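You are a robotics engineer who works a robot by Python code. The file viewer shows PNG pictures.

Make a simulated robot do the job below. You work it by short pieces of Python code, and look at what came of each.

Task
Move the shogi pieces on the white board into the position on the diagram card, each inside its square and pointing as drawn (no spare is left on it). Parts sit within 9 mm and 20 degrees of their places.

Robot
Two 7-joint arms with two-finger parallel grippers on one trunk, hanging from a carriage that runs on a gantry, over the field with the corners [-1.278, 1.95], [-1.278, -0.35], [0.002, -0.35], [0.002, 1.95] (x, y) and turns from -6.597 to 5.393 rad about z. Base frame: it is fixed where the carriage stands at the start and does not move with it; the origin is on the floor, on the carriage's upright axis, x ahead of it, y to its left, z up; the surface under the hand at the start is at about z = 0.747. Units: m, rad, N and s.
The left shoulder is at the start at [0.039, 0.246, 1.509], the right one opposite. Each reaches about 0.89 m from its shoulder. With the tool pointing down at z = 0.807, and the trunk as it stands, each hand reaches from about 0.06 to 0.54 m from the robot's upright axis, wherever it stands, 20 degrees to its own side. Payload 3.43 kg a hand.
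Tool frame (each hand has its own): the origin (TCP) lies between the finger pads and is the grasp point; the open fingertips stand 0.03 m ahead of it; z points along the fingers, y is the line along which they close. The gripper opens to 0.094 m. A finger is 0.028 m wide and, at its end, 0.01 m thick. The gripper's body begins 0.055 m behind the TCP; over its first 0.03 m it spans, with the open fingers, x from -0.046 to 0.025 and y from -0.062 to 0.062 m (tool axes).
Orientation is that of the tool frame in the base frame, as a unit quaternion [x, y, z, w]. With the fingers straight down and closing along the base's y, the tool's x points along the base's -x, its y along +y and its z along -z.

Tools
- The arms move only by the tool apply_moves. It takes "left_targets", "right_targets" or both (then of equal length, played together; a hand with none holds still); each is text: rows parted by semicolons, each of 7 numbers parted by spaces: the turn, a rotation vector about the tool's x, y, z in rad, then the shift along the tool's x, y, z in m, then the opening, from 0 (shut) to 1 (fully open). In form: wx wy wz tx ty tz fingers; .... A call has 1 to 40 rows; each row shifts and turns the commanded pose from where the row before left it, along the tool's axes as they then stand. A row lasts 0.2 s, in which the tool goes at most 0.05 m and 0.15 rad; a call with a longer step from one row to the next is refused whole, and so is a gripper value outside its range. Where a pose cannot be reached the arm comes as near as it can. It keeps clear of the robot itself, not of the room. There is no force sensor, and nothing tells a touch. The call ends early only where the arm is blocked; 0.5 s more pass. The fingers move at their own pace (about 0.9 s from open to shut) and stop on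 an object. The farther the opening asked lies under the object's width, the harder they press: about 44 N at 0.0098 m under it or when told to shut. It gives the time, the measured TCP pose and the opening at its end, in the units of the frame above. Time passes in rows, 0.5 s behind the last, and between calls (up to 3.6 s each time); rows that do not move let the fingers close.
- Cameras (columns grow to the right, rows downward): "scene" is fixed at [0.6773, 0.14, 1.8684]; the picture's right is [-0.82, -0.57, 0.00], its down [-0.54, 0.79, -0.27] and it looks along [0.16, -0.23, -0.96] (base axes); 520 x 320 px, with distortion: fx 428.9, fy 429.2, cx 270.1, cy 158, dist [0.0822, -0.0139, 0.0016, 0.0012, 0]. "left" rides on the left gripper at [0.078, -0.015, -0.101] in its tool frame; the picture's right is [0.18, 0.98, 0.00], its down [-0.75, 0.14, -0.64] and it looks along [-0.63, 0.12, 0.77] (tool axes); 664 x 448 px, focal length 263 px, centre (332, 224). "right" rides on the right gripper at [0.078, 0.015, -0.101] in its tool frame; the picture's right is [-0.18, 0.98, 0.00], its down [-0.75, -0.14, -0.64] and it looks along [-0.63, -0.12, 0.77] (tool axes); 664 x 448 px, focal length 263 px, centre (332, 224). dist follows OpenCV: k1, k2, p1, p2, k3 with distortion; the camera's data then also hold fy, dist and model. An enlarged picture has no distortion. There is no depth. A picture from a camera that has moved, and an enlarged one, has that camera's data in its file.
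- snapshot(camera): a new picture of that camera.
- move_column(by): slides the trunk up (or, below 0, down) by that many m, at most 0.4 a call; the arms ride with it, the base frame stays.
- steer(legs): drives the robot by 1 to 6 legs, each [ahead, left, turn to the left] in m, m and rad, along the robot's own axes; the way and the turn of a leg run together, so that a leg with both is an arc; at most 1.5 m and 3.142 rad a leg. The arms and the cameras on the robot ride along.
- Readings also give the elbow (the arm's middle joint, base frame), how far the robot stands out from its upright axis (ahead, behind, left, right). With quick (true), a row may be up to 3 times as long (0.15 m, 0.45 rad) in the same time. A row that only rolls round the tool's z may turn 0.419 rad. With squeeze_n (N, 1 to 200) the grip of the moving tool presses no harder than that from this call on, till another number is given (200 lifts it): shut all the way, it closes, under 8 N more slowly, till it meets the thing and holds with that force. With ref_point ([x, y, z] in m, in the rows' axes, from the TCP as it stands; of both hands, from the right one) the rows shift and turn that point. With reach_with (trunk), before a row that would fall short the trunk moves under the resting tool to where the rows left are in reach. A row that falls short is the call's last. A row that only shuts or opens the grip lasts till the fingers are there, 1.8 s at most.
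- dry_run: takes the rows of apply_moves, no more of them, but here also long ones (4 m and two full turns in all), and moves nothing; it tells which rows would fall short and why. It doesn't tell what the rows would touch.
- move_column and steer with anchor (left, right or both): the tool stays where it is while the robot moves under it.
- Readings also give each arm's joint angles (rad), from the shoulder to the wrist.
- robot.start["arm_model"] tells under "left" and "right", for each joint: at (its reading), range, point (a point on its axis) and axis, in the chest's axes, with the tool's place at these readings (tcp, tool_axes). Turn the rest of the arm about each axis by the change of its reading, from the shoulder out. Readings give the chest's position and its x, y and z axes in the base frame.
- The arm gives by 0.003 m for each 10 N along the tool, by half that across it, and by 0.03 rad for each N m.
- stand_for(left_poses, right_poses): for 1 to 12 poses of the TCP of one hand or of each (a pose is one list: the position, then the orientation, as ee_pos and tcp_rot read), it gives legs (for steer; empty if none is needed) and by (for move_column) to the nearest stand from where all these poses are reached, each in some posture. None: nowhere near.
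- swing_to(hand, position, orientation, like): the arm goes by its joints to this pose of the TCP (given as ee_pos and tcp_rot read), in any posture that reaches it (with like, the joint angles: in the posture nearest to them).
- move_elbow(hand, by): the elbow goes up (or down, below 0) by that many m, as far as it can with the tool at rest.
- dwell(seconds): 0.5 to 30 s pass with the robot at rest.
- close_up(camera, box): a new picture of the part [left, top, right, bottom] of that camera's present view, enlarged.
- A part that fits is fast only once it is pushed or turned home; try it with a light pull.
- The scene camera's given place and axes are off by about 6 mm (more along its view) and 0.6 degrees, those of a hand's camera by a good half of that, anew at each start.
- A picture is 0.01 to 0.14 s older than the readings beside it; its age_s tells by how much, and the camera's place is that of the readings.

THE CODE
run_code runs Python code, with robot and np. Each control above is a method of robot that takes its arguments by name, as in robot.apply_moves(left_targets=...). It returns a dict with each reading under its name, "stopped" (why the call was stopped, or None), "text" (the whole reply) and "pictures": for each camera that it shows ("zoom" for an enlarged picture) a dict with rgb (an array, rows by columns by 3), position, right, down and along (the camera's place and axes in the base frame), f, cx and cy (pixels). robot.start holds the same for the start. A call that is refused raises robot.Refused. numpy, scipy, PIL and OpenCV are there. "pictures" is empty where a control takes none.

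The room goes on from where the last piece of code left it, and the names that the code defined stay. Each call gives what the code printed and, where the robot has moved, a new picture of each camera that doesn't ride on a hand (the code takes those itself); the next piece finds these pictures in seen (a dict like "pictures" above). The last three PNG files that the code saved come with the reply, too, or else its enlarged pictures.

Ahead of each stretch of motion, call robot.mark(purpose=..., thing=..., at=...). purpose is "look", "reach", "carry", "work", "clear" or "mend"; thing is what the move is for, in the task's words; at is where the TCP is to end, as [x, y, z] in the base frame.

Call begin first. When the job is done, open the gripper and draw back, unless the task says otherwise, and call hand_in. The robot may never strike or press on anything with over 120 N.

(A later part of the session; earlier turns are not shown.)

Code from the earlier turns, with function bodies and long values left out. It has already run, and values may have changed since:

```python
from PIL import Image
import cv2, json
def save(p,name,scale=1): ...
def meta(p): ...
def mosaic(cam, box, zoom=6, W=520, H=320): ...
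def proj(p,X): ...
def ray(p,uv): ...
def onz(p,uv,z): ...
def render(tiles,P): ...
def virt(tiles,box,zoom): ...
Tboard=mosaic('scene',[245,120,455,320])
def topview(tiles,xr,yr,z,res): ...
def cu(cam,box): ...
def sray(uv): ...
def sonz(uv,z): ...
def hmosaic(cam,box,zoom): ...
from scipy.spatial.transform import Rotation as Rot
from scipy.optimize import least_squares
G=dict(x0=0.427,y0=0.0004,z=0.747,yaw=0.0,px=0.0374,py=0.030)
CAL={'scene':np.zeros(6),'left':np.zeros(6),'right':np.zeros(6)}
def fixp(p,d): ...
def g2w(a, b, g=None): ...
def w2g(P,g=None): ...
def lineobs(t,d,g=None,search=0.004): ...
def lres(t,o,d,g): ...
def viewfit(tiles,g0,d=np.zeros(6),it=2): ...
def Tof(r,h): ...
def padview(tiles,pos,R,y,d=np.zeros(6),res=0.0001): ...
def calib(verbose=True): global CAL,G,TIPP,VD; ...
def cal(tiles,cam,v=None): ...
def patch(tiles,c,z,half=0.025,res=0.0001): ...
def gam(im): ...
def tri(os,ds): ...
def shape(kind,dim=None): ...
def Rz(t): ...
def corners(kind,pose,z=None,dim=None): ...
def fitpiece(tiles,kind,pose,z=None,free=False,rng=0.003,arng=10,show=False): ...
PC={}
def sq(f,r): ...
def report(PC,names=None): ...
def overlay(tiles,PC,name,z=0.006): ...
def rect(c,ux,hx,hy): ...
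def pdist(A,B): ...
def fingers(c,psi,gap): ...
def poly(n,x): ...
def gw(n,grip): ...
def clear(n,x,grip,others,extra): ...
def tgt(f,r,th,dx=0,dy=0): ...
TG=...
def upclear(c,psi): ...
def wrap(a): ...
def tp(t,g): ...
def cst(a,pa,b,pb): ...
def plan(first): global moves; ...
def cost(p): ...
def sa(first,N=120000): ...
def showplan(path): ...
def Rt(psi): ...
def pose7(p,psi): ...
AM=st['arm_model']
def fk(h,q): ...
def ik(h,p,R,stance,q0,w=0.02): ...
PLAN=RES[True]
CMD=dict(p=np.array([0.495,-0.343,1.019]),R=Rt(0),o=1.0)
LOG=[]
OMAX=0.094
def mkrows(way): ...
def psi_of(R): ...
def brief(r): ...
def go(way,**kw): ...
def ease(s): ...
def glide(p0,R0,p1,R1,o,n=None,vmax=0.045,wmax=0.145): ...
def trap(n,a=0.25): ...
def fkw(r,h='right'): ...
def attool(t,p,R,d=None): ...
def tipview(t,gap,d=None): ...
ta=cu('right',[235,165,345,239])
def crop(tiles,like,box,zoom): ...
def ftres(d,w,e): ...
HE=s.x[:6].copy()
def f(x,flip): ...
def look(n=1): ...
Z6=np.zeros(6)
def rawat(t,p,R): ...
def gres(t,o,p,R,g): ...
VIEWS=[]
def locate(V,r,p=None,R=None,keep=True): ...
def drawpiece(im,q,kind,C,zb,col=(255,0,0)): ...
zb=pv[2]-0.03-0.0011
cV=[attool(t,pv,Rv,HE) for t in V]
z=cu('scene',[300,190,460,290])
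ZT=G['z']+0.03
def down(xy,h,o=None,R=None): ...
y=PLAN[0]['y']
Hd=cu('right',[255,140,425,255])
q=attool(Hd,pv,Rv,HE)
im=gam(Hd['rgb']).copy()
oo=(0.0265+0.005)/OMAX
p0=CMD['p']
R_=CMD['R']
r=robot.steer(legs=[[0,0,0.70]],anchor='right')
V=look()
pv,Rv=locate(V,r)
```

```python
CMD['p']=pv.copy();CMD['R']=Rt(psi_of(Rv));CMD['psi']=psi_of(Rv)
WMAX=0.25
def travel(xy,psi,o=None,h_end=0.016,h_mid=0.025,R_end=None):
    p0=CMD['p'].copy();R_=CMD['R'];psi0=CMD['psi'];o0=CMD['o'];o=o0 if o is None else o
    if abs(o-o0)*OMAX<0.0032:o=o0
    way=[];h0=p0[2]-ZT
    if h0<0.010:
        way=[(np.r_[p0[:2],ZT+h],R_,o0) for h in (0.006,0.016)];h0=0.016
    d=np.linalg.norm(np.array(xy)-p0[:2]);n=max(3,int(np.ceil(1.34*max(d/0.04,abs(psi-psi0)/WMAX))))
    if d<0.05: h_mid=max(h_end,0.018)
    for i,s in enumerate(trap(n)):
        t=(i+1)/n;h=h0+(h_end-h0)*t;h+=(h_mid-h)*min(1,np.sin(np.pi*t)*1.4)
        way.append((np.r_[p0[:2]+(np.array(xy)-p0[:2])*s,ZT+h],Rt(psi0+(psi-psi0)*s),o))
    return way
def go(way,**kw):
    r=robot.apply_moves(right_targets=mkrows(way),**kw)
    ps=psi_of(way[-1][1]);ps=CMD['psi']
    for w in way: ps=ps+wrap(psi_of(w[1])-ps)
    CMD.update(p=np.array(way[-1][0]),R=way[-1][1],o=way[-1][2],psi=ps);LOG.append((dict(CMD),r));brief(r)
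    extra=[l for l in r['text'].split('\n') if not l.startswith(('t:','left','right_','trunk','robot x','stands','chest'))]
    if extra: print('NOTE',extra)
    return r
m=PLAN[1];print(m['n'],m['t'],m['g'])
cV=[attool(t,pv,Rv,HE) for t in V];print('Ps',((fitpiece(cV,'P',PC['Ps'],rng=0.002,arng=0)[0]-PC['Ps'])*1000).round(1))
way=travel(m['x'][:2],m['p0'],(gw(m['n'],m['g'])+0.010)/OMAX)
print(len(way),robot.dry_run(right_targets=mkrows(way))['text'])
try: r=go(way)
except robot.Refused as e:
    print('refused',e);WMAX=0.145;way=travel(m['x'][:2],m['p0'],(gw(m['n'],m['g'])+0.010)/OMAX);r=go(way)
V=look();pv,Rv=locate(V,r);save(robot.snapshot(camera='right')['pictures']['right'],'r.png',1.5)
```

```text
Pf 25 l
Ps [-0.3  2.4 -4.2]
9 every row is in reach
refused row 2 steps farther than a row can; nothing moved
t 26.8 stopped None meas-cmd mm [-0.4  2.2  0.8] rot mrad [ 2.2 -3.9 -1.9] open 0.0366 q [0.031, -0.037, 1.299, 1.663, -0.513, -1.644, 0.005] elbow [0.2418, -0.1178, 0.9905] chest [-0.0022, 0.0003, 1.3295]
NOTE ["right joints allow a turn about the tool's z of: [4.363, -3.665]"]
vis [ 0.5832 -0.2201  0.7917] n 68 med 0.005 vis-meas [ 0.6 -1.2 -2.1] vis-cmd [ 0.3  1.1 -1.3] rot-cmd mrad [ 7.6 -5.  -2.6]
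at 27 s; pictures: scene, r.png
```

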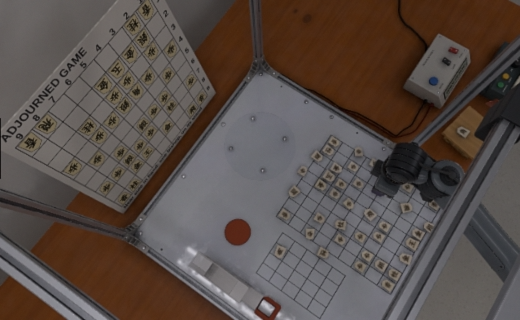

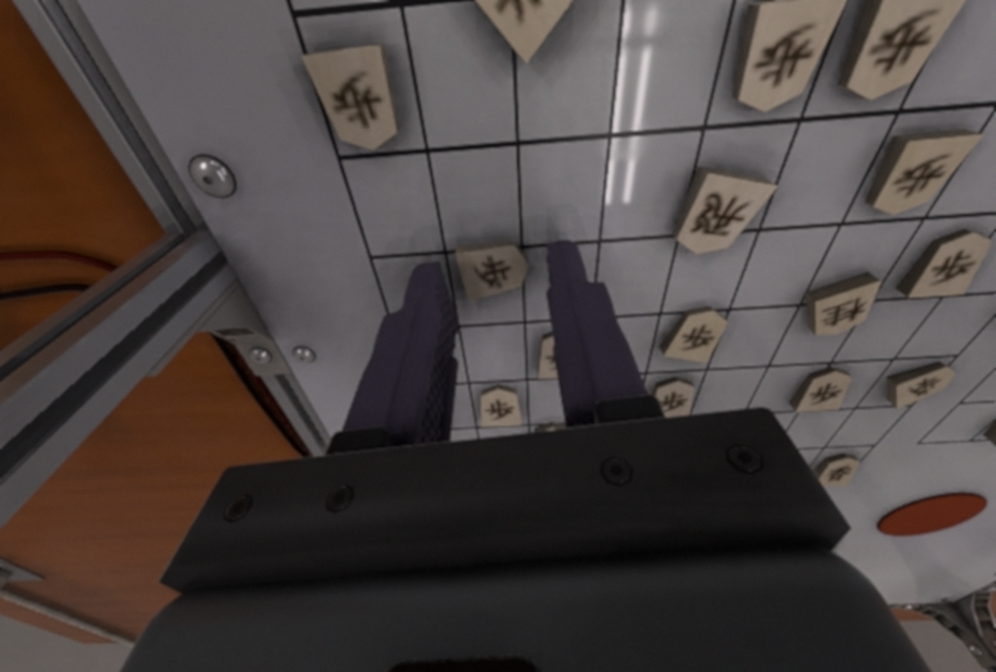

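```python
def refitHE():
    global HE
    cams=[]
    for v in VIEWS:
        q=attool(v['obs'][0][0],v['p'],v['R'],v.get('HE',HE));v['HE']=v.get('HE',HE.copy());cams.append((q['position'],np.stack([q['right'],q['down'],q['along']],1),v['pm'],v['Rm']))
    def toolof(d,c):
        q=attool(ta,np.zeros(3),np.eye(3),d);Rc=np.stack([q['right'],q['down'],q['along']],1);R=c[1]@Rc.T;return c[0]-R@q['position'],R
    def f(x):
        r=[ftres(x[:6],x[6],x[7])/0.0003]
        for c in cams:
            p,R=toolof(x[:6],c);r+=[(p-c[2]-x[8:11])/0.0008,(Rot.from_matrix(R@c[3].T).as_rotvec()-[0,0,x[11]])/0.0015]
        return np.concatenate(r+[[x[11]/0.0017]])
    s=least_squares(f,np.r_[HE,0.0138,0.0007,0,0,0,0],x_scale=1e-3);HE=s.x[:6].copy()
    print('HE',(s.x*1000).round(2),'sd',(np.sqrt(np.diag(np.linalg.inv(s.jac.T@s.jac)))*1000).round(2),'cam',attool(ta,np.zeros(3),np.eye(3),HE)['position'].round(5));print(s.fun[:14].round(1))
refitHE();pv,Rv=locate(V,r,keep=False)
cS0=fixp(dict(Tboard[0],f=428.9,cx=270.1,cy=158.0),CAL['scene'])
def scheck(n,x=None,rng=0.003,arng=10):
    x=PC[n] if x is None else x
    u,v=proj(cS0,np.r_[x[:2],G['z']]);l=np.clip(u-43,0,433);t=np.clip(v-27,0,266)
    T=cal([cu('scene',[l,t,l+86.5,t+53.3])],'scene');y,s,im=fitpiece(T,n[0],x,rng=rng,arng=arng,show=True)
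    print(n,'d mm',((y-x)[:2]*1000).round(1),'d deg %.1f'%np.degrees(wrap(y[2]-x[2])),'score %.2f'%s);return y,s,im
y,s,im=scheck('Ps');save(im,'c.png')
```

```text
HE [-1.42 -3.84  3.24  1.21  4.56 -3.15 13.86  0.86  1.39 -1.2  -2.81 -1.  ] sd [0.2  0.2  0.85 0.67 1.17 1.28 0.16 0.24 0.37 0.51 0.82 1.52] cam [ 0.07911  0.01376 -0.09606]
[ 0.   0.   0.4  0.9 -0.  -0.1 -0.6 -1.7 -0.1 -0.  -0.2  1.   0.2  0.1]
vis [ 0.5836 -0.22    0.7912] n 68 med 0.005 vis-meas [ 1.  -1.1 -2.6] vis-cmd [ 0.6  1.2 -1.8] rot-cmd mrad [ 4.  -5.3 -2.7]
Ps d mm [-0.3  2.4] d deg -0.0 score 4.59
at 27 s; pictures: c.png
```

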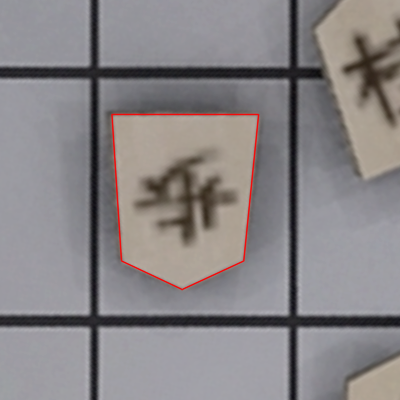

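```python
PC['Ps']=y
v=VIEWS[1];q=attool(Hd,v['p'],v['R'],v['HE'])
ims=[]
for dz in (0,0.0015):
    im=cv2.resize(gam(Hd['rgb']),None,fx=3,fy=3,interpolation=cv2.INTER_CUBIC);q3=dict(q,f=q['f']*3,cx=q['cx']*3+1,cy=q['cy']*3+1)
    drawpiece(im,q3,'P',corners('P',y,G['z']+dz),G['z']+dz);ims.append(im[250:850,580:1280])
save(np.hstack(ims),'h.png')
```

```text
at 27 s; pictures: h.png
```

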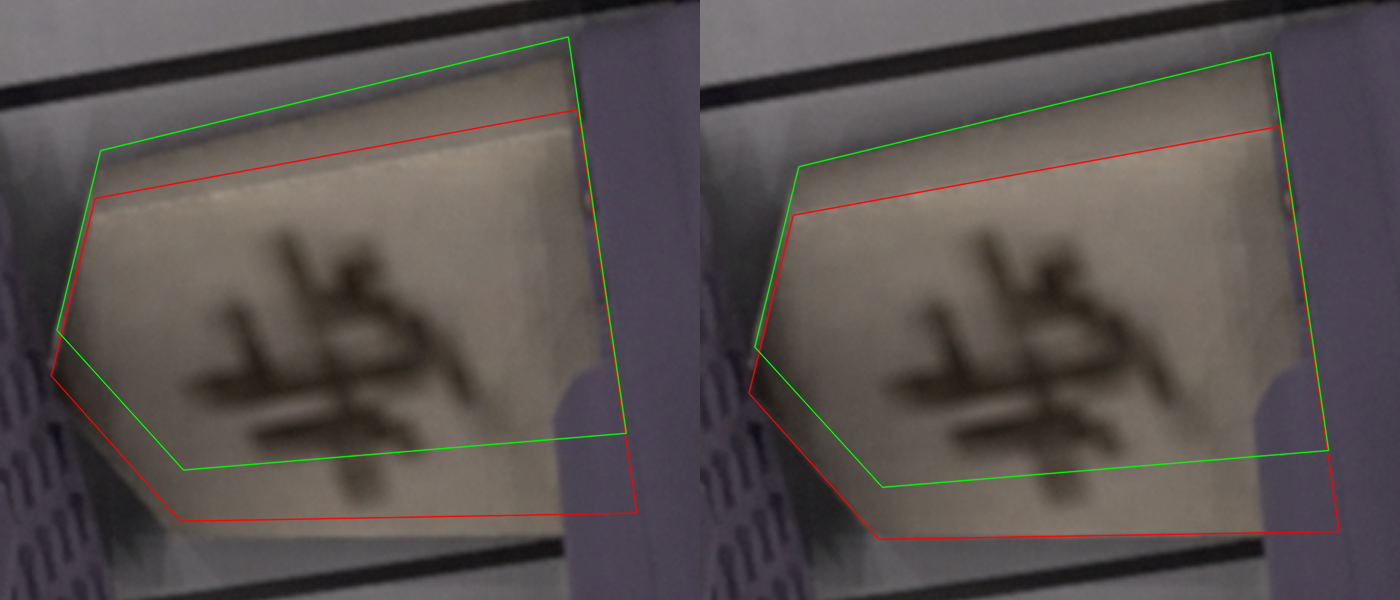

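```python
def tipof(p,R): return p+R@[0,0,0.03]+[0,0,0.03]
REB=np.zeros(3);HIST=[]
def obs(r,gain=1.0,tag=''):
    global V,pv,Rv,pt,REB
    V=look();pv,Rv=locate(V,r);pt=tipof(pv,Rv);e=pt-CMD['p']
    HIST.append((tag,pt.copy(),CMD['psi'],e+REB,r['right_joint angles']))
    print('   ',tag,'tip err',(e*1000).round(1),'chain',((e+REB)*1000).round(1),'tip h %.2f'%((pt[2]-ZT)*1000))
    CMD['p']=CMD['p']+gain*e;REB=REB+gain*e
    return pt
e=tipof(pv,Rv)-CMD['p'];HIST.append(('hover',tipof(pv,Rv),CMD['psi'],e,r['right_joint angles']));CMD['p']=CMD['p']+0.7*e;REB=0.7*e
m=PLAN[1]
r=go(down(m['x'][:2],0.0008));obs(r,0,'bottom')
Hd=cu('right',[255,140,425,255]);q=attool(Hd,pv,Rv,HE);im=gam(Hd['rgb']).copy()
drawpiece(im,q,'P',corners('P',m['x']),G['z']);save(im,'h.png',1.5)
```

```text
t 27.7 stopped None meas-cmd mm [-1.7 -1.6  3. ] rot mrad [ 2.2 -3.9 -1.9] open 0.0366 q [0.012, -0.03, 1.285, 1.625, -0.506, -1.602, 0.014] elbow [0.2398, -0.1262, 0.9877] chest [-0.0022, 0.0003, 1.3294]
NOTE ["right joints allow a turn about the tool's z of: [4.538, -3.84]"]
vis [ 0.5826 -0.2222  0.7775] n 58 med 0.008 vis-meas [ 1.3  0.5 -3.3] vis-cmd [-0.4 -1.  -0.3] rot-cmd mrad [ 3.6 -5.2 -3.7]
    bottom tip err [-0.2 -0.9 -0.3] chain [ 0.3 -0.  -1.6] tip h 0.49
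at 28 s; pictures: scene, h.png
```

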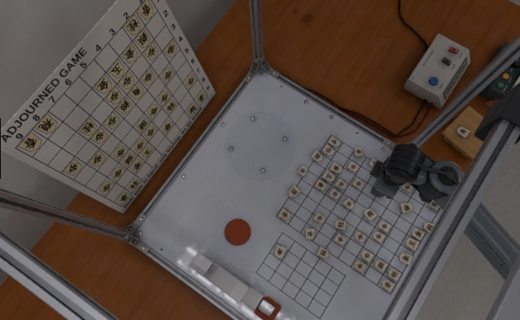

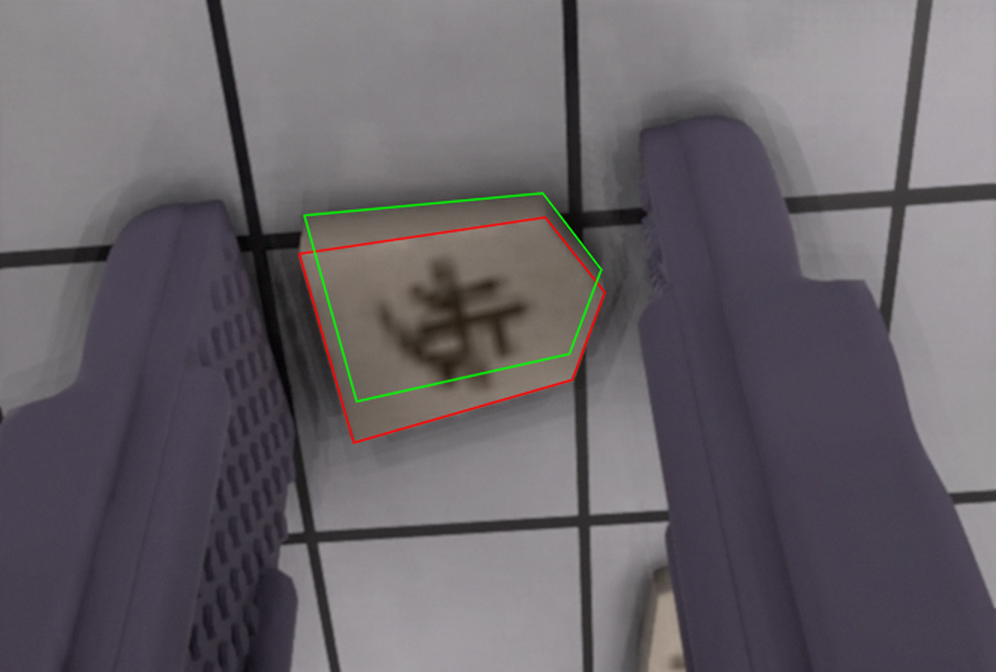

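```python
HOLD={}
def mark(purpose,thing,xy,h=0.001): robot.mark(purpose=purpose,thing=thing,at=[float(xy[0]),float(xy[1]),float(ZT+h)])
NAME=dict(P='pawn',L='lance',N='knight',S='silver',G='gold',B='bishop',R='rook',K='king')
def placexy(m):
    ux=np.array([np.cos(m['p1']),np.sin(m['p1'])]);return m['y'][:2]-HOLD['along']*ux
def carry(m,tip=None,h_end=0.014):
    tip=pt if tip is None else tip
    ux=np.array([np.cos(m['p0']),np.sin(m['p0'])]);HOLD.update(along=float((m['x'][:2]-tip[:2])@ux),h=tip[2]-ZT)
    mark('carry',NAME[m['n'][0]]+' to square '+m['t'],m['y'])
    og=(gw(m['n'],m['g'])-0.0035)/OMAX;CMD['o']=og
    return [(CMD['p'].copy(),CMD['R'],og)]+travel(placexy(m),m['p1'],og,h_end=h_end)
def held(m,name='h.png',zb=None,pose=None):
    global Hd
    Hd=cu('right',[255,140,425,255]);q=attool(Hd,pv,Rv,HE);im=gam(Hd['rgb']).copy();ps=psi_of(Rv)
    if pose is None:
        pose=np.r_[pt[:2]+HOLD['along']*np.array([np.cos(ps),np.sin(ps)]),m['y'][2]+wrap(ps-m['p1'])];zb=pt[2]-0.03-HOLD['h']
    elif zb is None: zb=G['z']
    drawpiece(im,q,m['n'][0],corners(m['n'][0],pose,zb),zb);save(im,name,1.3)
r=go(carry(m));obs(r,0.3,'hover');held(m,'h1.png')
r=go(down(placexy(m),HOLD['h']));obs(r,0,'bottom');held(m,'h2.png')
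```

```text
t 32.4 stopped None meas-cmd mm [-2.8 -1.1  0.9] rot mrad [5.7 0.  2.8] open 0.0257 q [-0.014, 0.0, 1.101, 1.641, 0.278, -1.637, 1.086] elbow [0.2442, -0.1328, 0.9922] chest [-0.0022, 0.0003, 1.3294]
NOTE ["right joints allow a turn about the tool's z of: [2.793, -5.411]"]
vis [ 0.5931 -0.2262  0.7899] n 99 med 0.005 vis-meas [ 1.2 -0.1 -2. ] vis-cmd [-1.6 -1.2 -1.2] rot-cmd mrad [ 4.7 -0.6  1.3]
    hover tip err [-1.6 -1.  -1.2] chain [-1.  -0.1 -2.4] tip h 12.85
t 33.5 stopped None meas-cmd mm [-2.7  0.3  3.6] rot mrad [5.7 0.  2.8] open 0.0257 q [-0.003, 0.0, 1.108, 1.604, 0.276, -1.602, 1.079] elbow [0.2483, -0.1272, 0.9921] chest [-0.0022, 0.0003, 1.3295]
NOTE ["right joints allow a turn about the tool's z of: [2.967, -5.585]"]
vis [ 0.5933 -0.2261  0.7778] n 76 med 0.006 vis-meas [ 1.3 -1.4 -3.3] vis-cmd [-1.4 -1.1  0.3] rot-cmd mrad [ 4.8 -0.5  2. ]
    bottom tip err [-1.3 -0.9  0.3] chain [-1.3 -0.3 -1.4] tip h 0.74
at 34 s; pictures: scene, h1.png, h2.png
```

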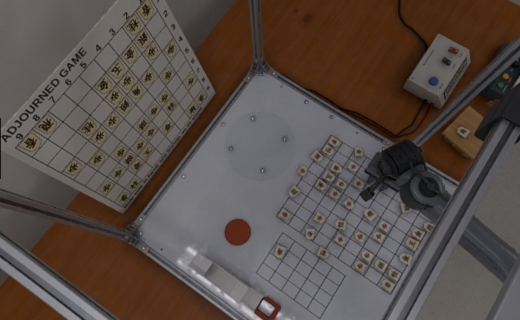

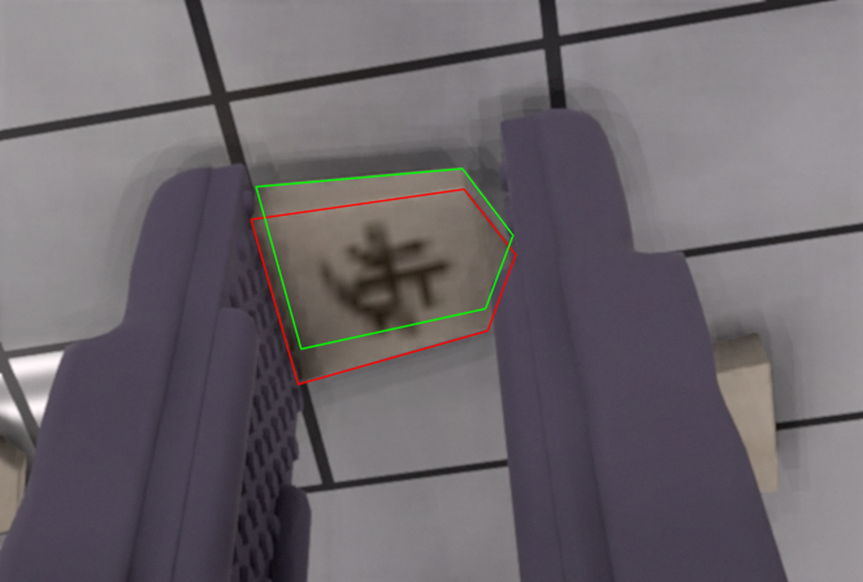

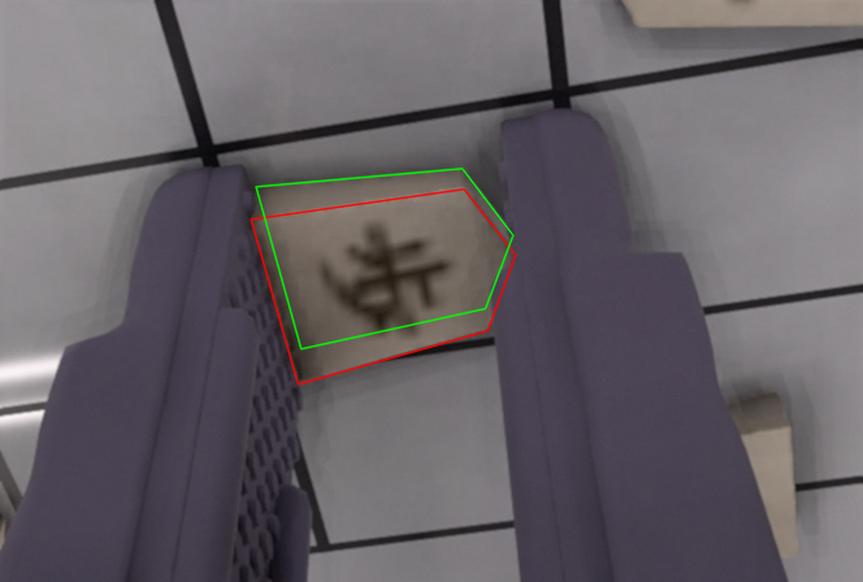

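```python
def placed(m):
    ps=psi_of(Rv);PC[m['n']]=np.r_[pt[:2]+HOLD['along']*np.array([np.cos(ps),np.sin(ps)]),m['y'][2]+wrap(ps-m['p1'])]
    print('placed',m['n'],m['t'],'off',((PC[m['n']][:2]-sq(*TG[m['t']][1:3]))*1000).round(1))
def nxt(m,m2,rel=0.004,extra=0.009,h_end=0.014):
    placed(m);oo=(gw(m['n'],m['g'])+rel)/OMAX
    mark('clear',NAME[m['n'][0]]+' on square '+m['t'],m['y'],0.016)
    w0=[(CMD['p'].copy(),CMD['R'],oo)];o_=CMD['o'];CMD['o']=oo
    way=w0+travel(m2['x'][:2],m2['p0'],(gw(m2['n'],m2['g'])+extra)/OMAX,h_end=h_end);CMD['o']=o_
    mark('reach',NAME[m2['n'][0]]+' for square '+m2['t'],m2['x'])
    d=robot.dry_run(right_targets=mkrows(way))['text']
    if 'every row' not in d: print(d);raise SystemExit
    return go(way)
def safe(m,pose,extra,maxerr=0.003):
    c=clear(m['n'],pose,m['g'],PC,extra);print('   clearance %.1f %s'%(c[0]*1000,c[1]));return c[0]
def pickdown(m,h=0.0006):
    safe(m,m['x'],CMD['o']*OMAX-gw(m['n'],m['g']))
    r=go(down(m['x'][:2],h));obs(r,0.5,'pick');held(m,'h0.png',pose=m['x']);return r
def carryto(m,gain=0.7):
    way=carry(m);d=robot.dry_run(right_targets=mkrows(way))['text']
    if 'every row' not in d: print(d);raise SystemExit
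    r=go(way);obs(r,gain,'hover');held(m,'h1.png');print('   opening-width %.1f'%((r['right_opening']-gw(m['n'],m['g']))*1000));return r
def setdown(m):
    safe(m,m['y'],0.0)
    r=go(down(placexy(m),HOLD['h']-0.0003));obs(r,0.5,'set');held(m,'h2.png');return r
m2=PLAN[2];r=nxt(m,m2);m=m2;obs(r,0.7,'hover');pickdown(m)
y,s,im=scheck('Pf');save(im,'c.png')
```

```text
placed Pf 25 off [-1.3 -0.9]
t 37.4 stopped None meas-cmd mm [-1.8  1.4  2.3] rot mrad [8.9 0.7 2.9] open 0.0388 q [-0.171, -0.215, 0.997, 1.895, 0.607, -1.635, 0.047] elbow [0.1543, -0.1237, 0.9946] chest [-0.0021, 0.0003, 1.3296]
NOTE ["right joints allow a turn about the tool's z of: [3.491, -0.349]"]
vis [ 0.4969 -0.209   0.7907] n 84 med 0.007 vis-meas [ 1.6 -1.3 -2.6] vis-cmd [-0.3  0.1 -0.4] rot-cmd mrad [ 6.1 -1.   0.9]
    hover tip err [-0.2  0.3 -0.4] chain [-0.2  0.9 -2. ] tip h 13.63
   clearance 20.9 P17
t 38.5 stopped None meas-cmd mm [-0.2 -0.4  2.7] rot mrad [ 6.3 -0.4  2.9] open 0.0388 q [-0.143, -0.223, 1.025, 1.854, 0.6, -1.595, 0.026] elbow [0.1613, -0.1171, 0.9954] chest [-0.0022, 0.0003, 1.3296]
NOTE ["right joints allow a turn about the tool's z of: [3.491, -0.349]"]
vis [ 0.4976 -0.2094  0.7777] n 62 med 0.006 vis-meas [ 0.7  0.1 -2.6] vis-cmd [ 0.4 -0.3  0.1] rot-cmd mrad [ 5.8 -0.4 -0.6]
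    pick tip err [ 0.4 -0.1  0.1] chain [ 0.3  0.7 -1.8] tip h 0.69
Pf d mm [0.3 0.3] d deg 0.4 score 4.55
at 38 s; pictures: scene, h0.png, c.png
```

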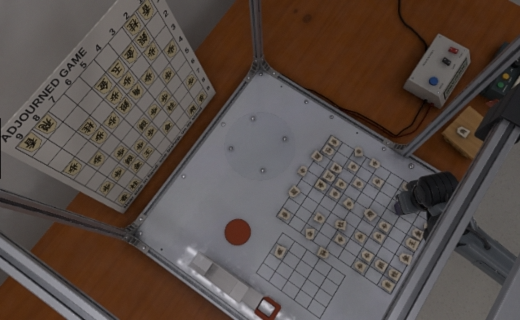

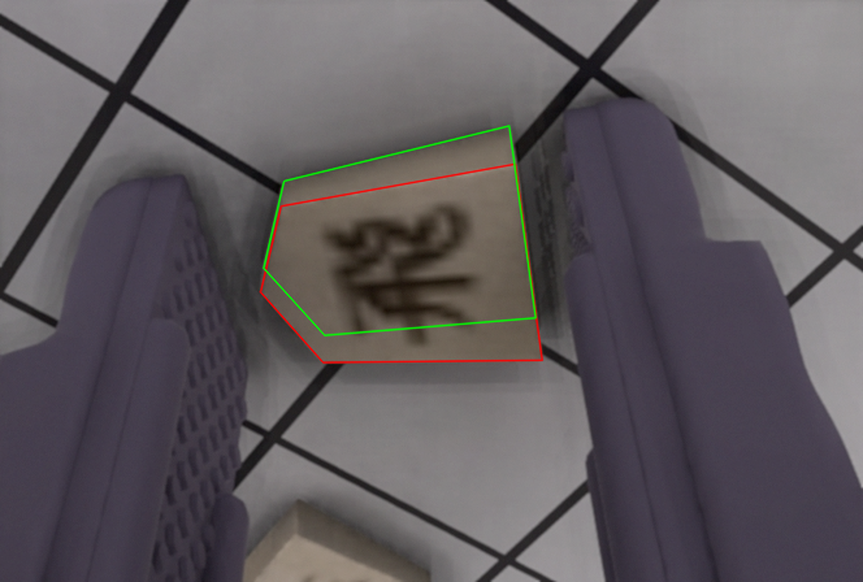

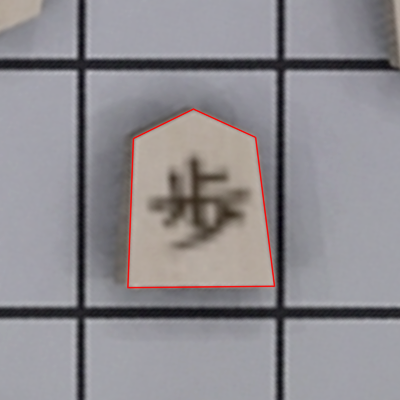

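```python
PC['Pf']=y
carryto(m);setdown(m)
```

```text
t 42.0 stopped None meas-cmd mm [-2.2  0.   3.7] rot mrad [5.7 0.  5.7] open 0.0284 q [0.485, 0.269, 0.686, 0.929, 0.808, -1.419, 0.939] elbow [0.4097, -0.0563, 1.057] chest [-0.0023, 0.0002, 1.3296]
NOTE ["right joints allow a turn about the tool's z of: [3.665, -6.283]"]
vis [ 0.7452 -0.0472  0.7922] n 59 med 0.008 vis-meas [ 2.6 -1.4 -2.5] vis-cmd [ 0.5 -1.4  1.1] rot-cmd mrad [ 3.2 -0.7  2.8]
    hover tip err [ 0.5 -1.3  1.1] chain [ 0.6 -0.5 -0.7] tip h 15.12
   opening-width -1.0
   clearance 4.3 L91
t 43.0 stopped None meas-cmd mm [-1.   0.9  4.2] rot mrad [ 7.1 -1.4  5.7] open 0.0284 q [0.501, 0.262, 0.724, 0.881, 0.771, -1.363, 0.951] elbow [0.4077, -0.0525, 1.0595] chest [-0.0021, 0.0003, 1.3296]
NOTE ["right joints allow a turn about the tool's z of: [3.665, -6.283]"]
vis [ 0.7444 -0.0459  0.7777] n 43 med 0.005 vis-meas [ 0.6 -1.  -3.9] vis-cmd [-0.4 -0.   0.3] rot-cmd mrad [ 3.2 -0.7  3.8]
    set tip err [-0.3  0.1  0.3] chain [ 0.1 -0.1 -0.7] tip h 0.72
at 43 s; pictures: scene, h1.png, h2.png
```

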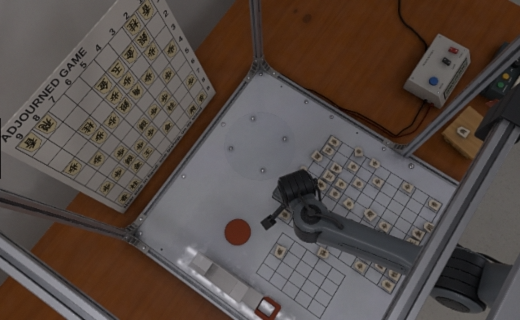

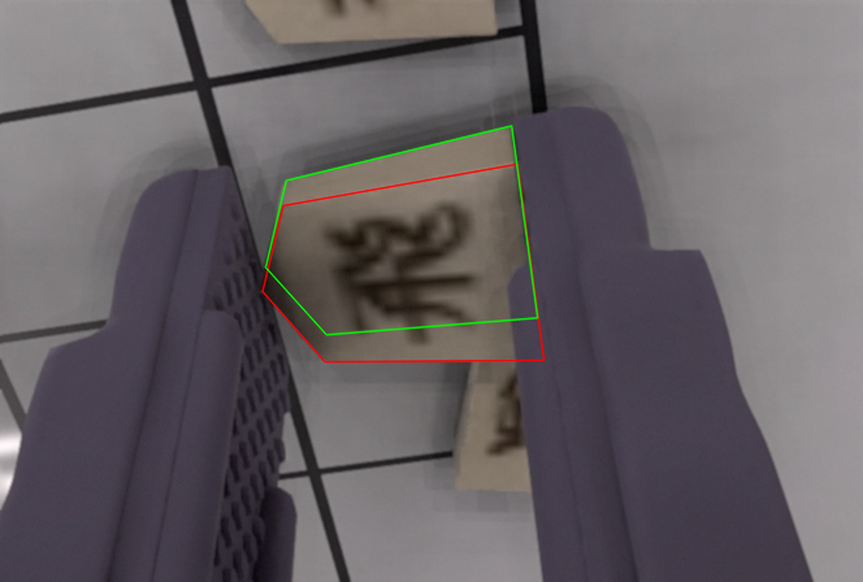

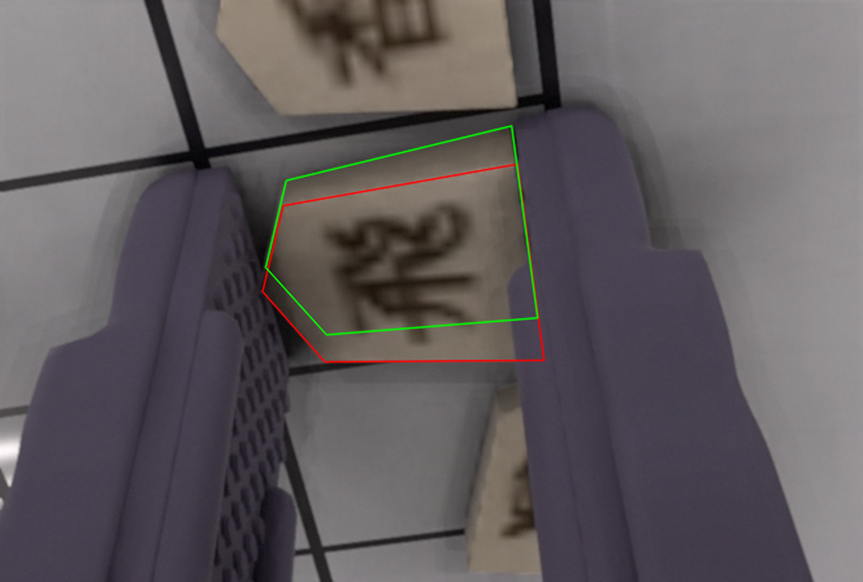

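```python
def guard(c,msg):
    if not c: raise RuntimeError(msg)
def cycle(m_prev,m,rel=0.004,extra=0.009,stop=None):
    r=nxt(m_prev,m,rel,extra);guard(r['stopped'] is None,'stopped');obs(r,0.7,'hover')
    guard(np.linalg.norm(pt[:2]-m['x'][:2])<0.0035,'hover off')
    if stop=='hover': return
    r=pickdown(m);guard(pt[2]-ZT<0.0018 and np.linalg.norm(pt[:2]-m['x'][:2])<0.002,'pick off')
    r=carryto(m);guard(abs(r['right_opening']-gw(m['n'],m['g'])+0.0008)<0.0012,'grip')
    guard(np.linalg.norm(pt[:2]-placexy(m))<0.0035,'hover off')
    if stop=='carry': return
    setdown(m)
def sheet(names=('h0.png','h1.png','h2.png')):
    save(np.hstack([np.array(Image.open(n).resize((600,405))) for n in names]),'sheet.png')
_b=brief
def brief(r):
    print('t',r['t'],r['stopped'],'open',r['right_opening'],'q',r['right_joint angles'],'elbow',r['right_elbow'])
cycle(PLAN[2],PLAN[3]);m=PLAN[3]
y,s,im=scheck('Rb');save(im,'c.png')
```

```text
placed Rb 81 off [-0.4  0.1]
t 45.7 None open 0.0367 q [0.035, 0.091, 0.576, 1.541, 0.869, -1.646, 0.635] elbow [0.2772, -0.1236, 0.9954]
NOTE ["right joints allow a turn about the tool's z of: [2.793, -5.411]"]
vis [ 0.6161 -0.076   0.7914] n 88 med 0.008 vis-meas [ 1.3 -0.8 -2.4] vis-cmd [ 0.8 -0.9  0.4] rot-cmd mrad [-0.2 -2.   0.5]
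    hover tip err [ 0.9 -0.9  0.4] chain [ 1.1 -1.  -0.5] tip h 14.38
   clearance 12.3 P76
t 46.9 None open 0.0368 q [0.056, 0.061, 0.607, 1.506, 0.855, -1.595, 0.62] elbow [0.2741, -0.1111, 0.9961]
NOTE ["right joints allow a turn about the tool's z of: [2.967, -5.585]"]
vis [ 0.6136 -0.0746  0.7772] n 68 med 0.010 vis-meas [ 2.3 -1.2 -2.6] vis-cmd [-1.7  0.6 -0.4] rot-cmd mrad [-0.8 -0.7 -0.1]
    pick tip err [-1.6  0.5 -0.4] chain [-0.8 -0.2 -1. ] tip h 0.22
t 49.6 None open 0.0271 q [-0.185, -0.073, 0.817, 1.806, 1.018, -1.677, 0.639] elbow [0.1877, -0.151, 0.9912]
NOTE ["right joints allow a turn about the tool's z of: [2.618, -5.236]"]
vis [ 0.5192 -0.1943  0.7916] n 98 med 0.005 vis-meas [ 1.   0.5 -2.5] vis-cmd [-0.7 -0.2  0.6] rot-cmd mrad [ 3.9  1.9 -2.9]
    hover tip err [-0.7 -0.1  0.6] chain [-0.6 -0.6 -0.3] tip h 14.56
   opening-width -0.8
   clearance 30.0 
t 50.6 None open 0.027 q [-0.138, -0.105, 0.864, 1.763, 1.004, -1.62, 0.595] elbow [0.1914, -0.136, 0.9908]
NOTE ["right joints allow a turn about the tool's z of: [2.793, -5.411]"]
vis [ 0.5188 -0.1937  0.7773] n 67 med 0.007 vis-meas [ 1.3 -0.3 -2. ] vis-cmd [-1.   0.4  0.4] rot-cmd mrad [ 2.1  2.1 -1.5]
    set tip err [-1.   0.5  0.4] chain [-1.5 -0.1 -0.1] tip h 0.27
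Rb d mm [0.1 0.2] d deg -0.2 score 4.90
at 51 s; pictures: scene, h1.png, h2.png, c.png
```

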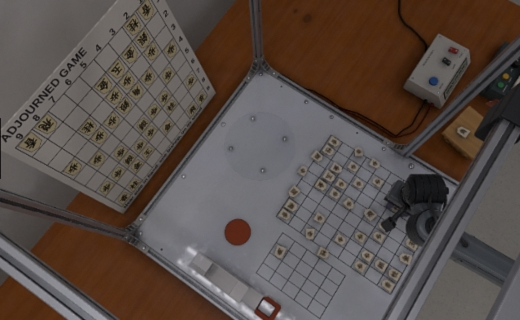

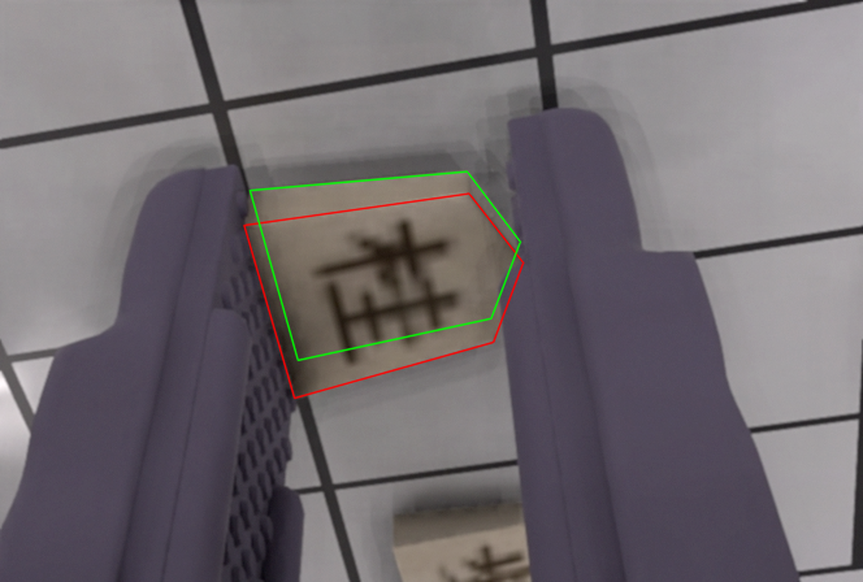

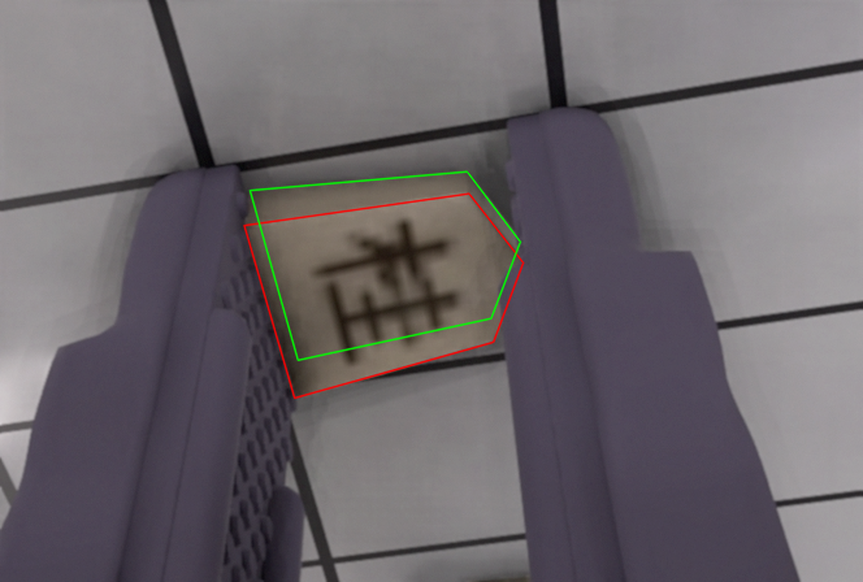

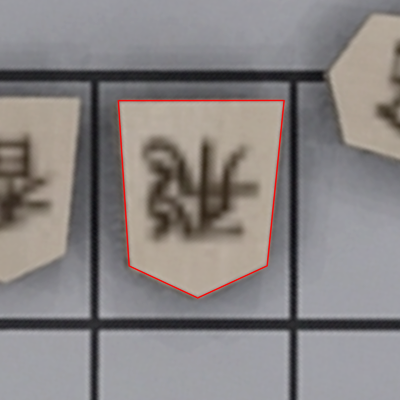

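```python
PC['Rb']=y
cV=[attool(t,pv,Rv,HE) for t in V+[cu('right',[0,120,332,344])]]
v=VIEWS[-3]
save(gam(topview(cV,[0.36,0.52],[-0.30,-0.05],G['z'],0.00025)),'t.png')
x,s,im=fitpiece(cV,'S',PC['Sd'],show=True);print(x,PC['Sd'],s);save(im,'c.png')
```

```text
[ 0.42641677 -0.19698583 -0.11200893] [ 0.42697167 -0.19694218 -0.08231398] 3.0000769699289944
at 51 s; pictures: t.png, c.png
```

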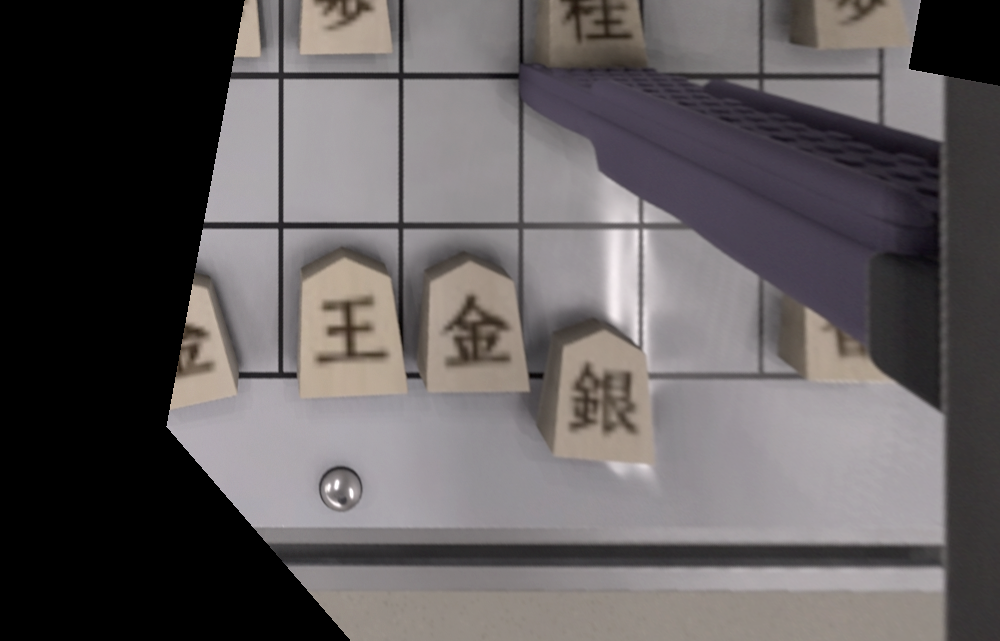

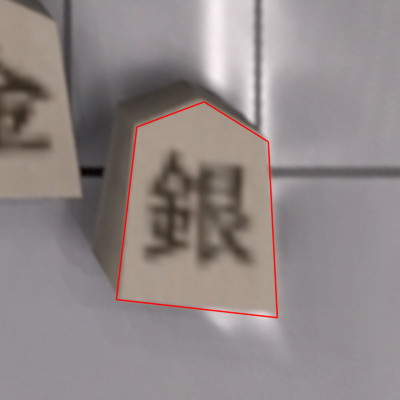

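```python
def upd(m,x):
    m['p0']=m['p0']+wrap(x[2]-m['x'][2]);m['x']=np.array(x);PC[m['n']]=np.array(x)
x[2]=np.radians(-6.0);upd(PLAN[5],x)
print([(i,m['n'],m['t']) for i,m in enumerate(PLAN)])
cycle(PLAN[3],PLAN[4]);m=PLAN[4]
```

```text
[(0, 'Ps', '85'), (1, 'Pf', '25'), (2, 'Rb', '81'), (3, 'Nb', '37'), (4, 'Gb', '48'), (5, 'Sd', '77'), (6, 'Ra', '29'), (7, 'Pd', '36'), (8, 'Sc', '56'), (9, 'Ga', '78'), (10, 'Pc', '74'), (11, 'Na', '73'), (12, 'Pb', '46'), (13, 'Ka', '68'), (14, 'Pe', '94'), (15, 'Sa', '54'), (16, 'Ba', '44'), (17, 'Pa', '64'), (18, 'G32', '32'), (19, 'Sb', '22'), (20, 'P14', '14')]
placed Nb 37 off [-1.   0.5]
t 53.0 None open 0.0381 q [-0.333, -0.216, 0.663, 1.986, 1.173, -1.618, 0.593] elbow [0.1229, -0.1552, 1.0061]
NOTE ["right joints allow a turn about the tool's z of: [2.618, 0.0]"]
vis [ 0.4441 -0.1634  0.7907] n 64 med 0.008 vis-meas [ 0.2 -0.1 -3.6] vis-cmd [ 0.9  2.5 -0.3] rot-cmd mrad [ 1.2 -3.4 -4.2]
    hover tip err [ 1.   2.6 -0.3] chain [ 0.   2.2 -0.6] tip h 13.69
   clearance 3.4 Sd
t 54.5 None open 0.0383 q [-0.262, -0.22, 0.71, 1.913, 1.363, -1.583, 0.358] elbow [0.1285, -0.1393, 1.0017]
NOTE ["right joints allow a turn about the tool's z of: [2.618, 0.0]"]
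vis [ 0.4431 -0.1667  0.7773] n 41 med 0.006 vis-meas [ 0.7 -0.6 -2.8] vis-cmd [-0.1 -0.7 -0.3] rot-cmd mrad [ 2.6  0.1 -5.8]
    pick tip err [-0.1 -0.6 -0.3] chain [-0.4  0.8 -0.8] tip h 0.26
t 56.5 None open 0.0278 q [-0.262, -0.119, 0.679, 1.885, 1.21, -1.655, 0.576] elbow [0.1593, -0.16, 0.9949]
NOTE ["right joints allow a turn about the tool's z of: [2.443, -1.222]"]
vis [ 0.4823 -0.1658  0.7887] n 85 med 0.008 vis-meas [ 2.6 -0.6 -2.8] vis-cmd [-0.  -0.  -2.3] rot-cmd mrad [ 5.5 -4.  -2.5]
    hover tip err [ 0.1  0.2 -2.3] chain [-0.3  1.3 -2.9] tip h 11.72
   opening-width -0.9
   clearance 4.0 Nb
t 57.8 None open 0.0278 q [-0.215, -0.148, 0.728, 1.843, 1.197, -1.611, 0.529] elbow [0.1625, -0.1439, 0.9927]
NOTE ["right joints allow a turn about the tool's z of: [2.618, -0.873]"]
vis [ 0.4831 -0.1671  0.7774] n 57 med 0.007 vis-meas [ 2.3 -1.  -3.4] vis-cmd [ 0.7 -1.3  0.4] rot-cmd mrad [ 1.7  1.7 -0.1]
    set tip err [ 0.7 -1.2  0.4] chain [ 0.4  0.  -1.9] tip h 0.34
at 58 s; pictures: scene, h0.png, h1.png, h2.png
```

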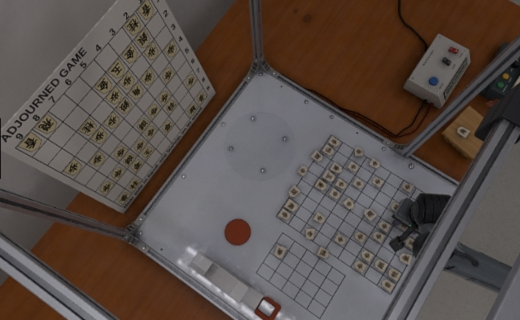

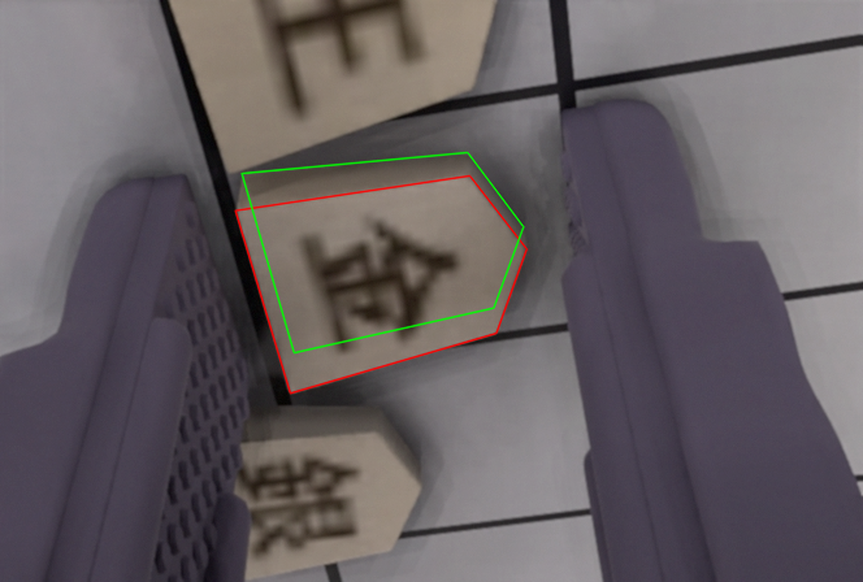

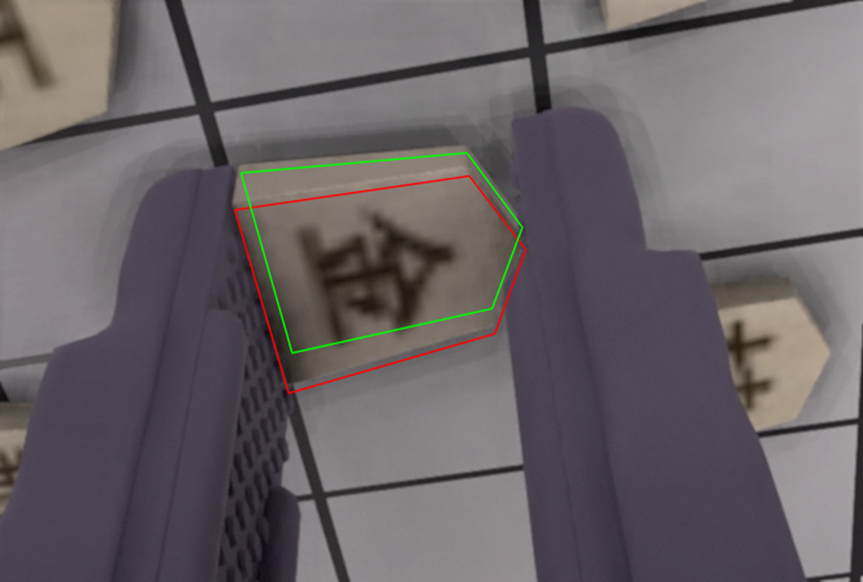

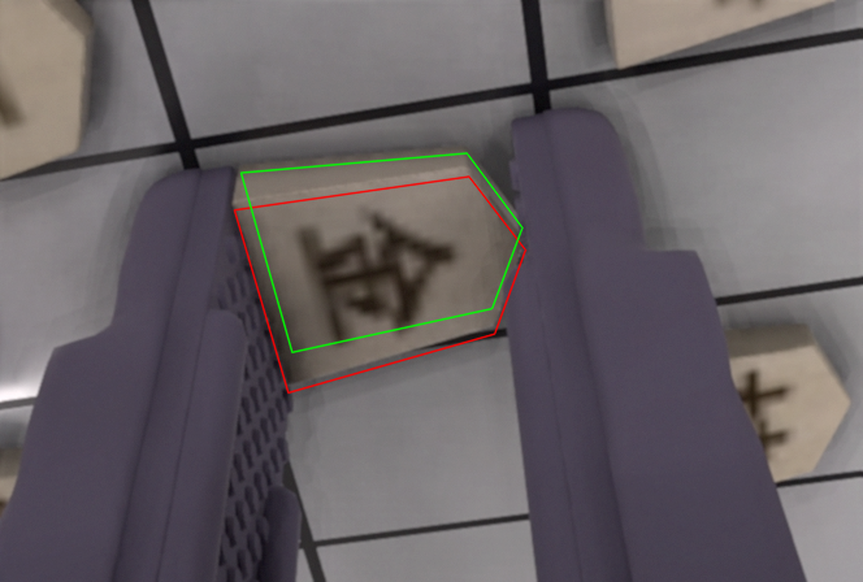

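```python
m2=PLAN[5]
sv=dict(CMD)
way=travel(m2['x'][:2],m2['p0'],0.4)
way+=[(np.r_[m2['x'][:2],ZT+0.0006],Rt(m2['p0']),0.4),(np.r_[m2['x'][:2],ZT+0.016],Rt(m2['p0']),0.4)]
for k in (5,6,7,8,9):
    mm=PLAN[k]
    if k>5: way+=[(np.r_[mm['x'][:2],ZT+0.016],Rt(mm['p0']),0.4),(np.r_[mm['x'][:2],ZT+0.0006],Rt(mm['p0']),0.4),(np.r_[mm['x'][:2],ZT+0.016],Rt(mm['p0']),0.4)]
    way+=[(np.r_[mm['y'][:2],ZT+0.016],Rt(mm['p1']),0.4),(np.r_[mm['y'][:2],ZT+0.0006],Rt(mm['p1']),0.4),(np.r_[mm['y'][:2],ZT+0.016],Rt(mm['p1']),0.4)]
print(len(way));d=robot.dry_run(right_targets=mkrows(way));print(d)
stance=(-0.002,0.0,0.899,1.3295)
qn=np.array(LOG[-1][1]['right_joint angles'])
for j5 in (1.2,0.6,0.0,-0.6,-1.0):
    rg=np.array(AM['right']['range']);B=Rz(stance[2]);pl=B.T@(np.r_[m2['x'][:2],ZT+0.003]-[stance[0],stance[1],stance[3]]);Rl=B.T@Rt(m2['p0'])
    def f(q):
        a,b,_=fk('right',q);return np.r_[(a-pl)*5,Rot.from_matrix(b@Rl.T).as_rotvec(),q[4]-j5]
    s=least_squares(f,qn);print(s.x.round(2),s.cost.round(6),fk('right',s.x)[2][3].round(3))
```

```text
34
{'stopped': None, 'text': "right hand would fall short: row 6, 29 (row 6: the arm would meet the robot's body; short by 0.007 m and 0.0 rad; another posture of the arm reaches the last pose; with reach_with the robot looks for a place from which the rows are in reach)", 'right hand would fall short': "row 6, 29 (row 6: the arm would meet the robot's body; short by 0.007 m and 0.0 rad; another posture of the arm reaches the last pose; with reach_with the robot looks for a place from which the rows are in reach)", 'pictures': {}}
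[-0.23 -0.31  0.89  1.95  1.2  -1.56  0.44] 0.0 [-0.015 -0.165 -0.326]
[-0.22 -0.42  1.03  2.01  0.6  -1.53  0.9 ] 0.0 [-0.013 -0.132 -0.316]
[-0.18 -0.47  1.2   2.03 -0.   -1.53  1.33] 0.0 [-0.004 -0.118 -0.312]
[-0.11 -0.46  1.38  2.01 -0.6  -1.53  1.77] 0.0 [ 0.012 -0.123 -0.316]
[-0.05 -0.42  1.5   1.97 -1.   -1.55  2.07] 0.0 [ 0.026 -0.138 -0.322]
at 58 s; pictures: scene
```

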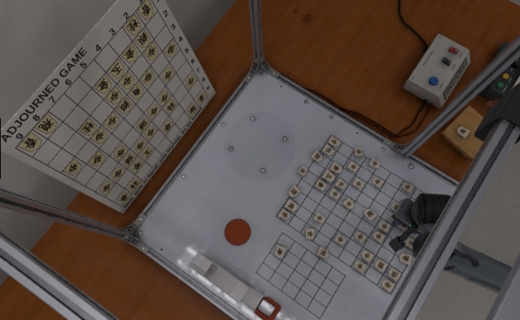

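```python
m=PLAN[4];m2=PLAN[5];placed(m)
mark('clear','gold on square 48',m['y'],0.024)
oo=(gw(m['n'],m['g'])+0.004)/OMAX;o2=(gw(m2['n'],m2['g'])+0.009)/OMAX;p0=CMD['p'].copy()
r=go([(p0,CMD['R'],oo),(np.r_[p0[:2],ZT+0.006],CMD['R'],oo),(np.r_[p0[:2],ZT+0.016],CMD['R'],oo),(np.r_[p0[:2]+[0.004,0],ZT+0.023],Rt(CMD['psi']+0.5*(m2['p0']-CMD['psi'])),o2),(np.r_[p0[:2]+[0.008,0],ZT+0.024],Rt(m2['p0']),o2)])
mark('reach','silver for square 77',m2['x'])
def shift(dx,dy):
    hd=LOG[-1][1]['robot x, y, heading'][2];v=Rz(-hd)[:2,:2]@[dx,dy]
    r=robot.steer(legs=[[float(v[0]),float(v[1]),0]]);CMD['p']=CMD['p']+[dx,dy,0];LOG.append((dict(CMD),r));brief(r);print(r['robot x, y, heading'],r['text'].split('\n')[-1]);return r
r=shift(-0.072,-0.03);obs(r,1.0,'hover')
ps=CMD['psi']+wrap(psi_of(Rv)-CMD['psi']);print('yaw err',ps-CMD['psi']);CMD['psi']=ps;CMD['R']=Rt(ps)
save(robot.snapshot(camera='right')['pictures']['right'],'r.png',1.3)
way=[]
for k in range(5,15):
    mm=PLAN[k];way+=[(np.r_[mm['x'][:2],ZT+0.02],Rt(mm['p0']),0.4),(np.r_[mm['x'][:2],ZT+0.0006],Rt(mm['p0']),0.4),(np.r_[mm['y'][:2],ZT+0.02],Rt(mm['p1']),0.4),(np.r_[mm['y'][:2],ZT+0.0006],Rt(mm['p1']),0.4)]
print(robot.dry_run(right_targets=mkrows(way))['text'])
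```

```text
placed Gb 48 off [ 0.7 -1.2]
t 59.4 None open 0.0378 q [-0.307, -0.054, 0.621, 1.908, 1.189, -1.719, 0.773] elbow [0.1688, -0.1818, 0.9948]
NOTE ["right joints allow a turn about the tool's z of: [2.269, -1.571]"]
t 60.7 None open 0.0378 q [-0.305, -0.059, 0.625, 1.909, 1.19, -1.716, 0.768] elbow [0.0974, -0.2109, 0.9991]
[-0.0696, -0.0314, 0.896] chest axes: [[0.6245, 0.7811, -0.0006], [-0.7811, 0.6245, 0.0003], [0.0007, 0.0003, 1.0]]
vis [ 0.4179 -0.1955  0.8014] n 57 med 0.004 vis-meas [ 1.3  0.9 -2.4] vis-cmd [-0.9  0.9  0.4] rot-cmd mrad [1.9 1.  0.7]
    hover tip err [-0.9  1.   0.4] chain [-0.8  1.6 -1.7] tip h 24.37
yaw err 0.0006606682396581576
every row is in reach
at 61 s; pictures: scene, r.png
```

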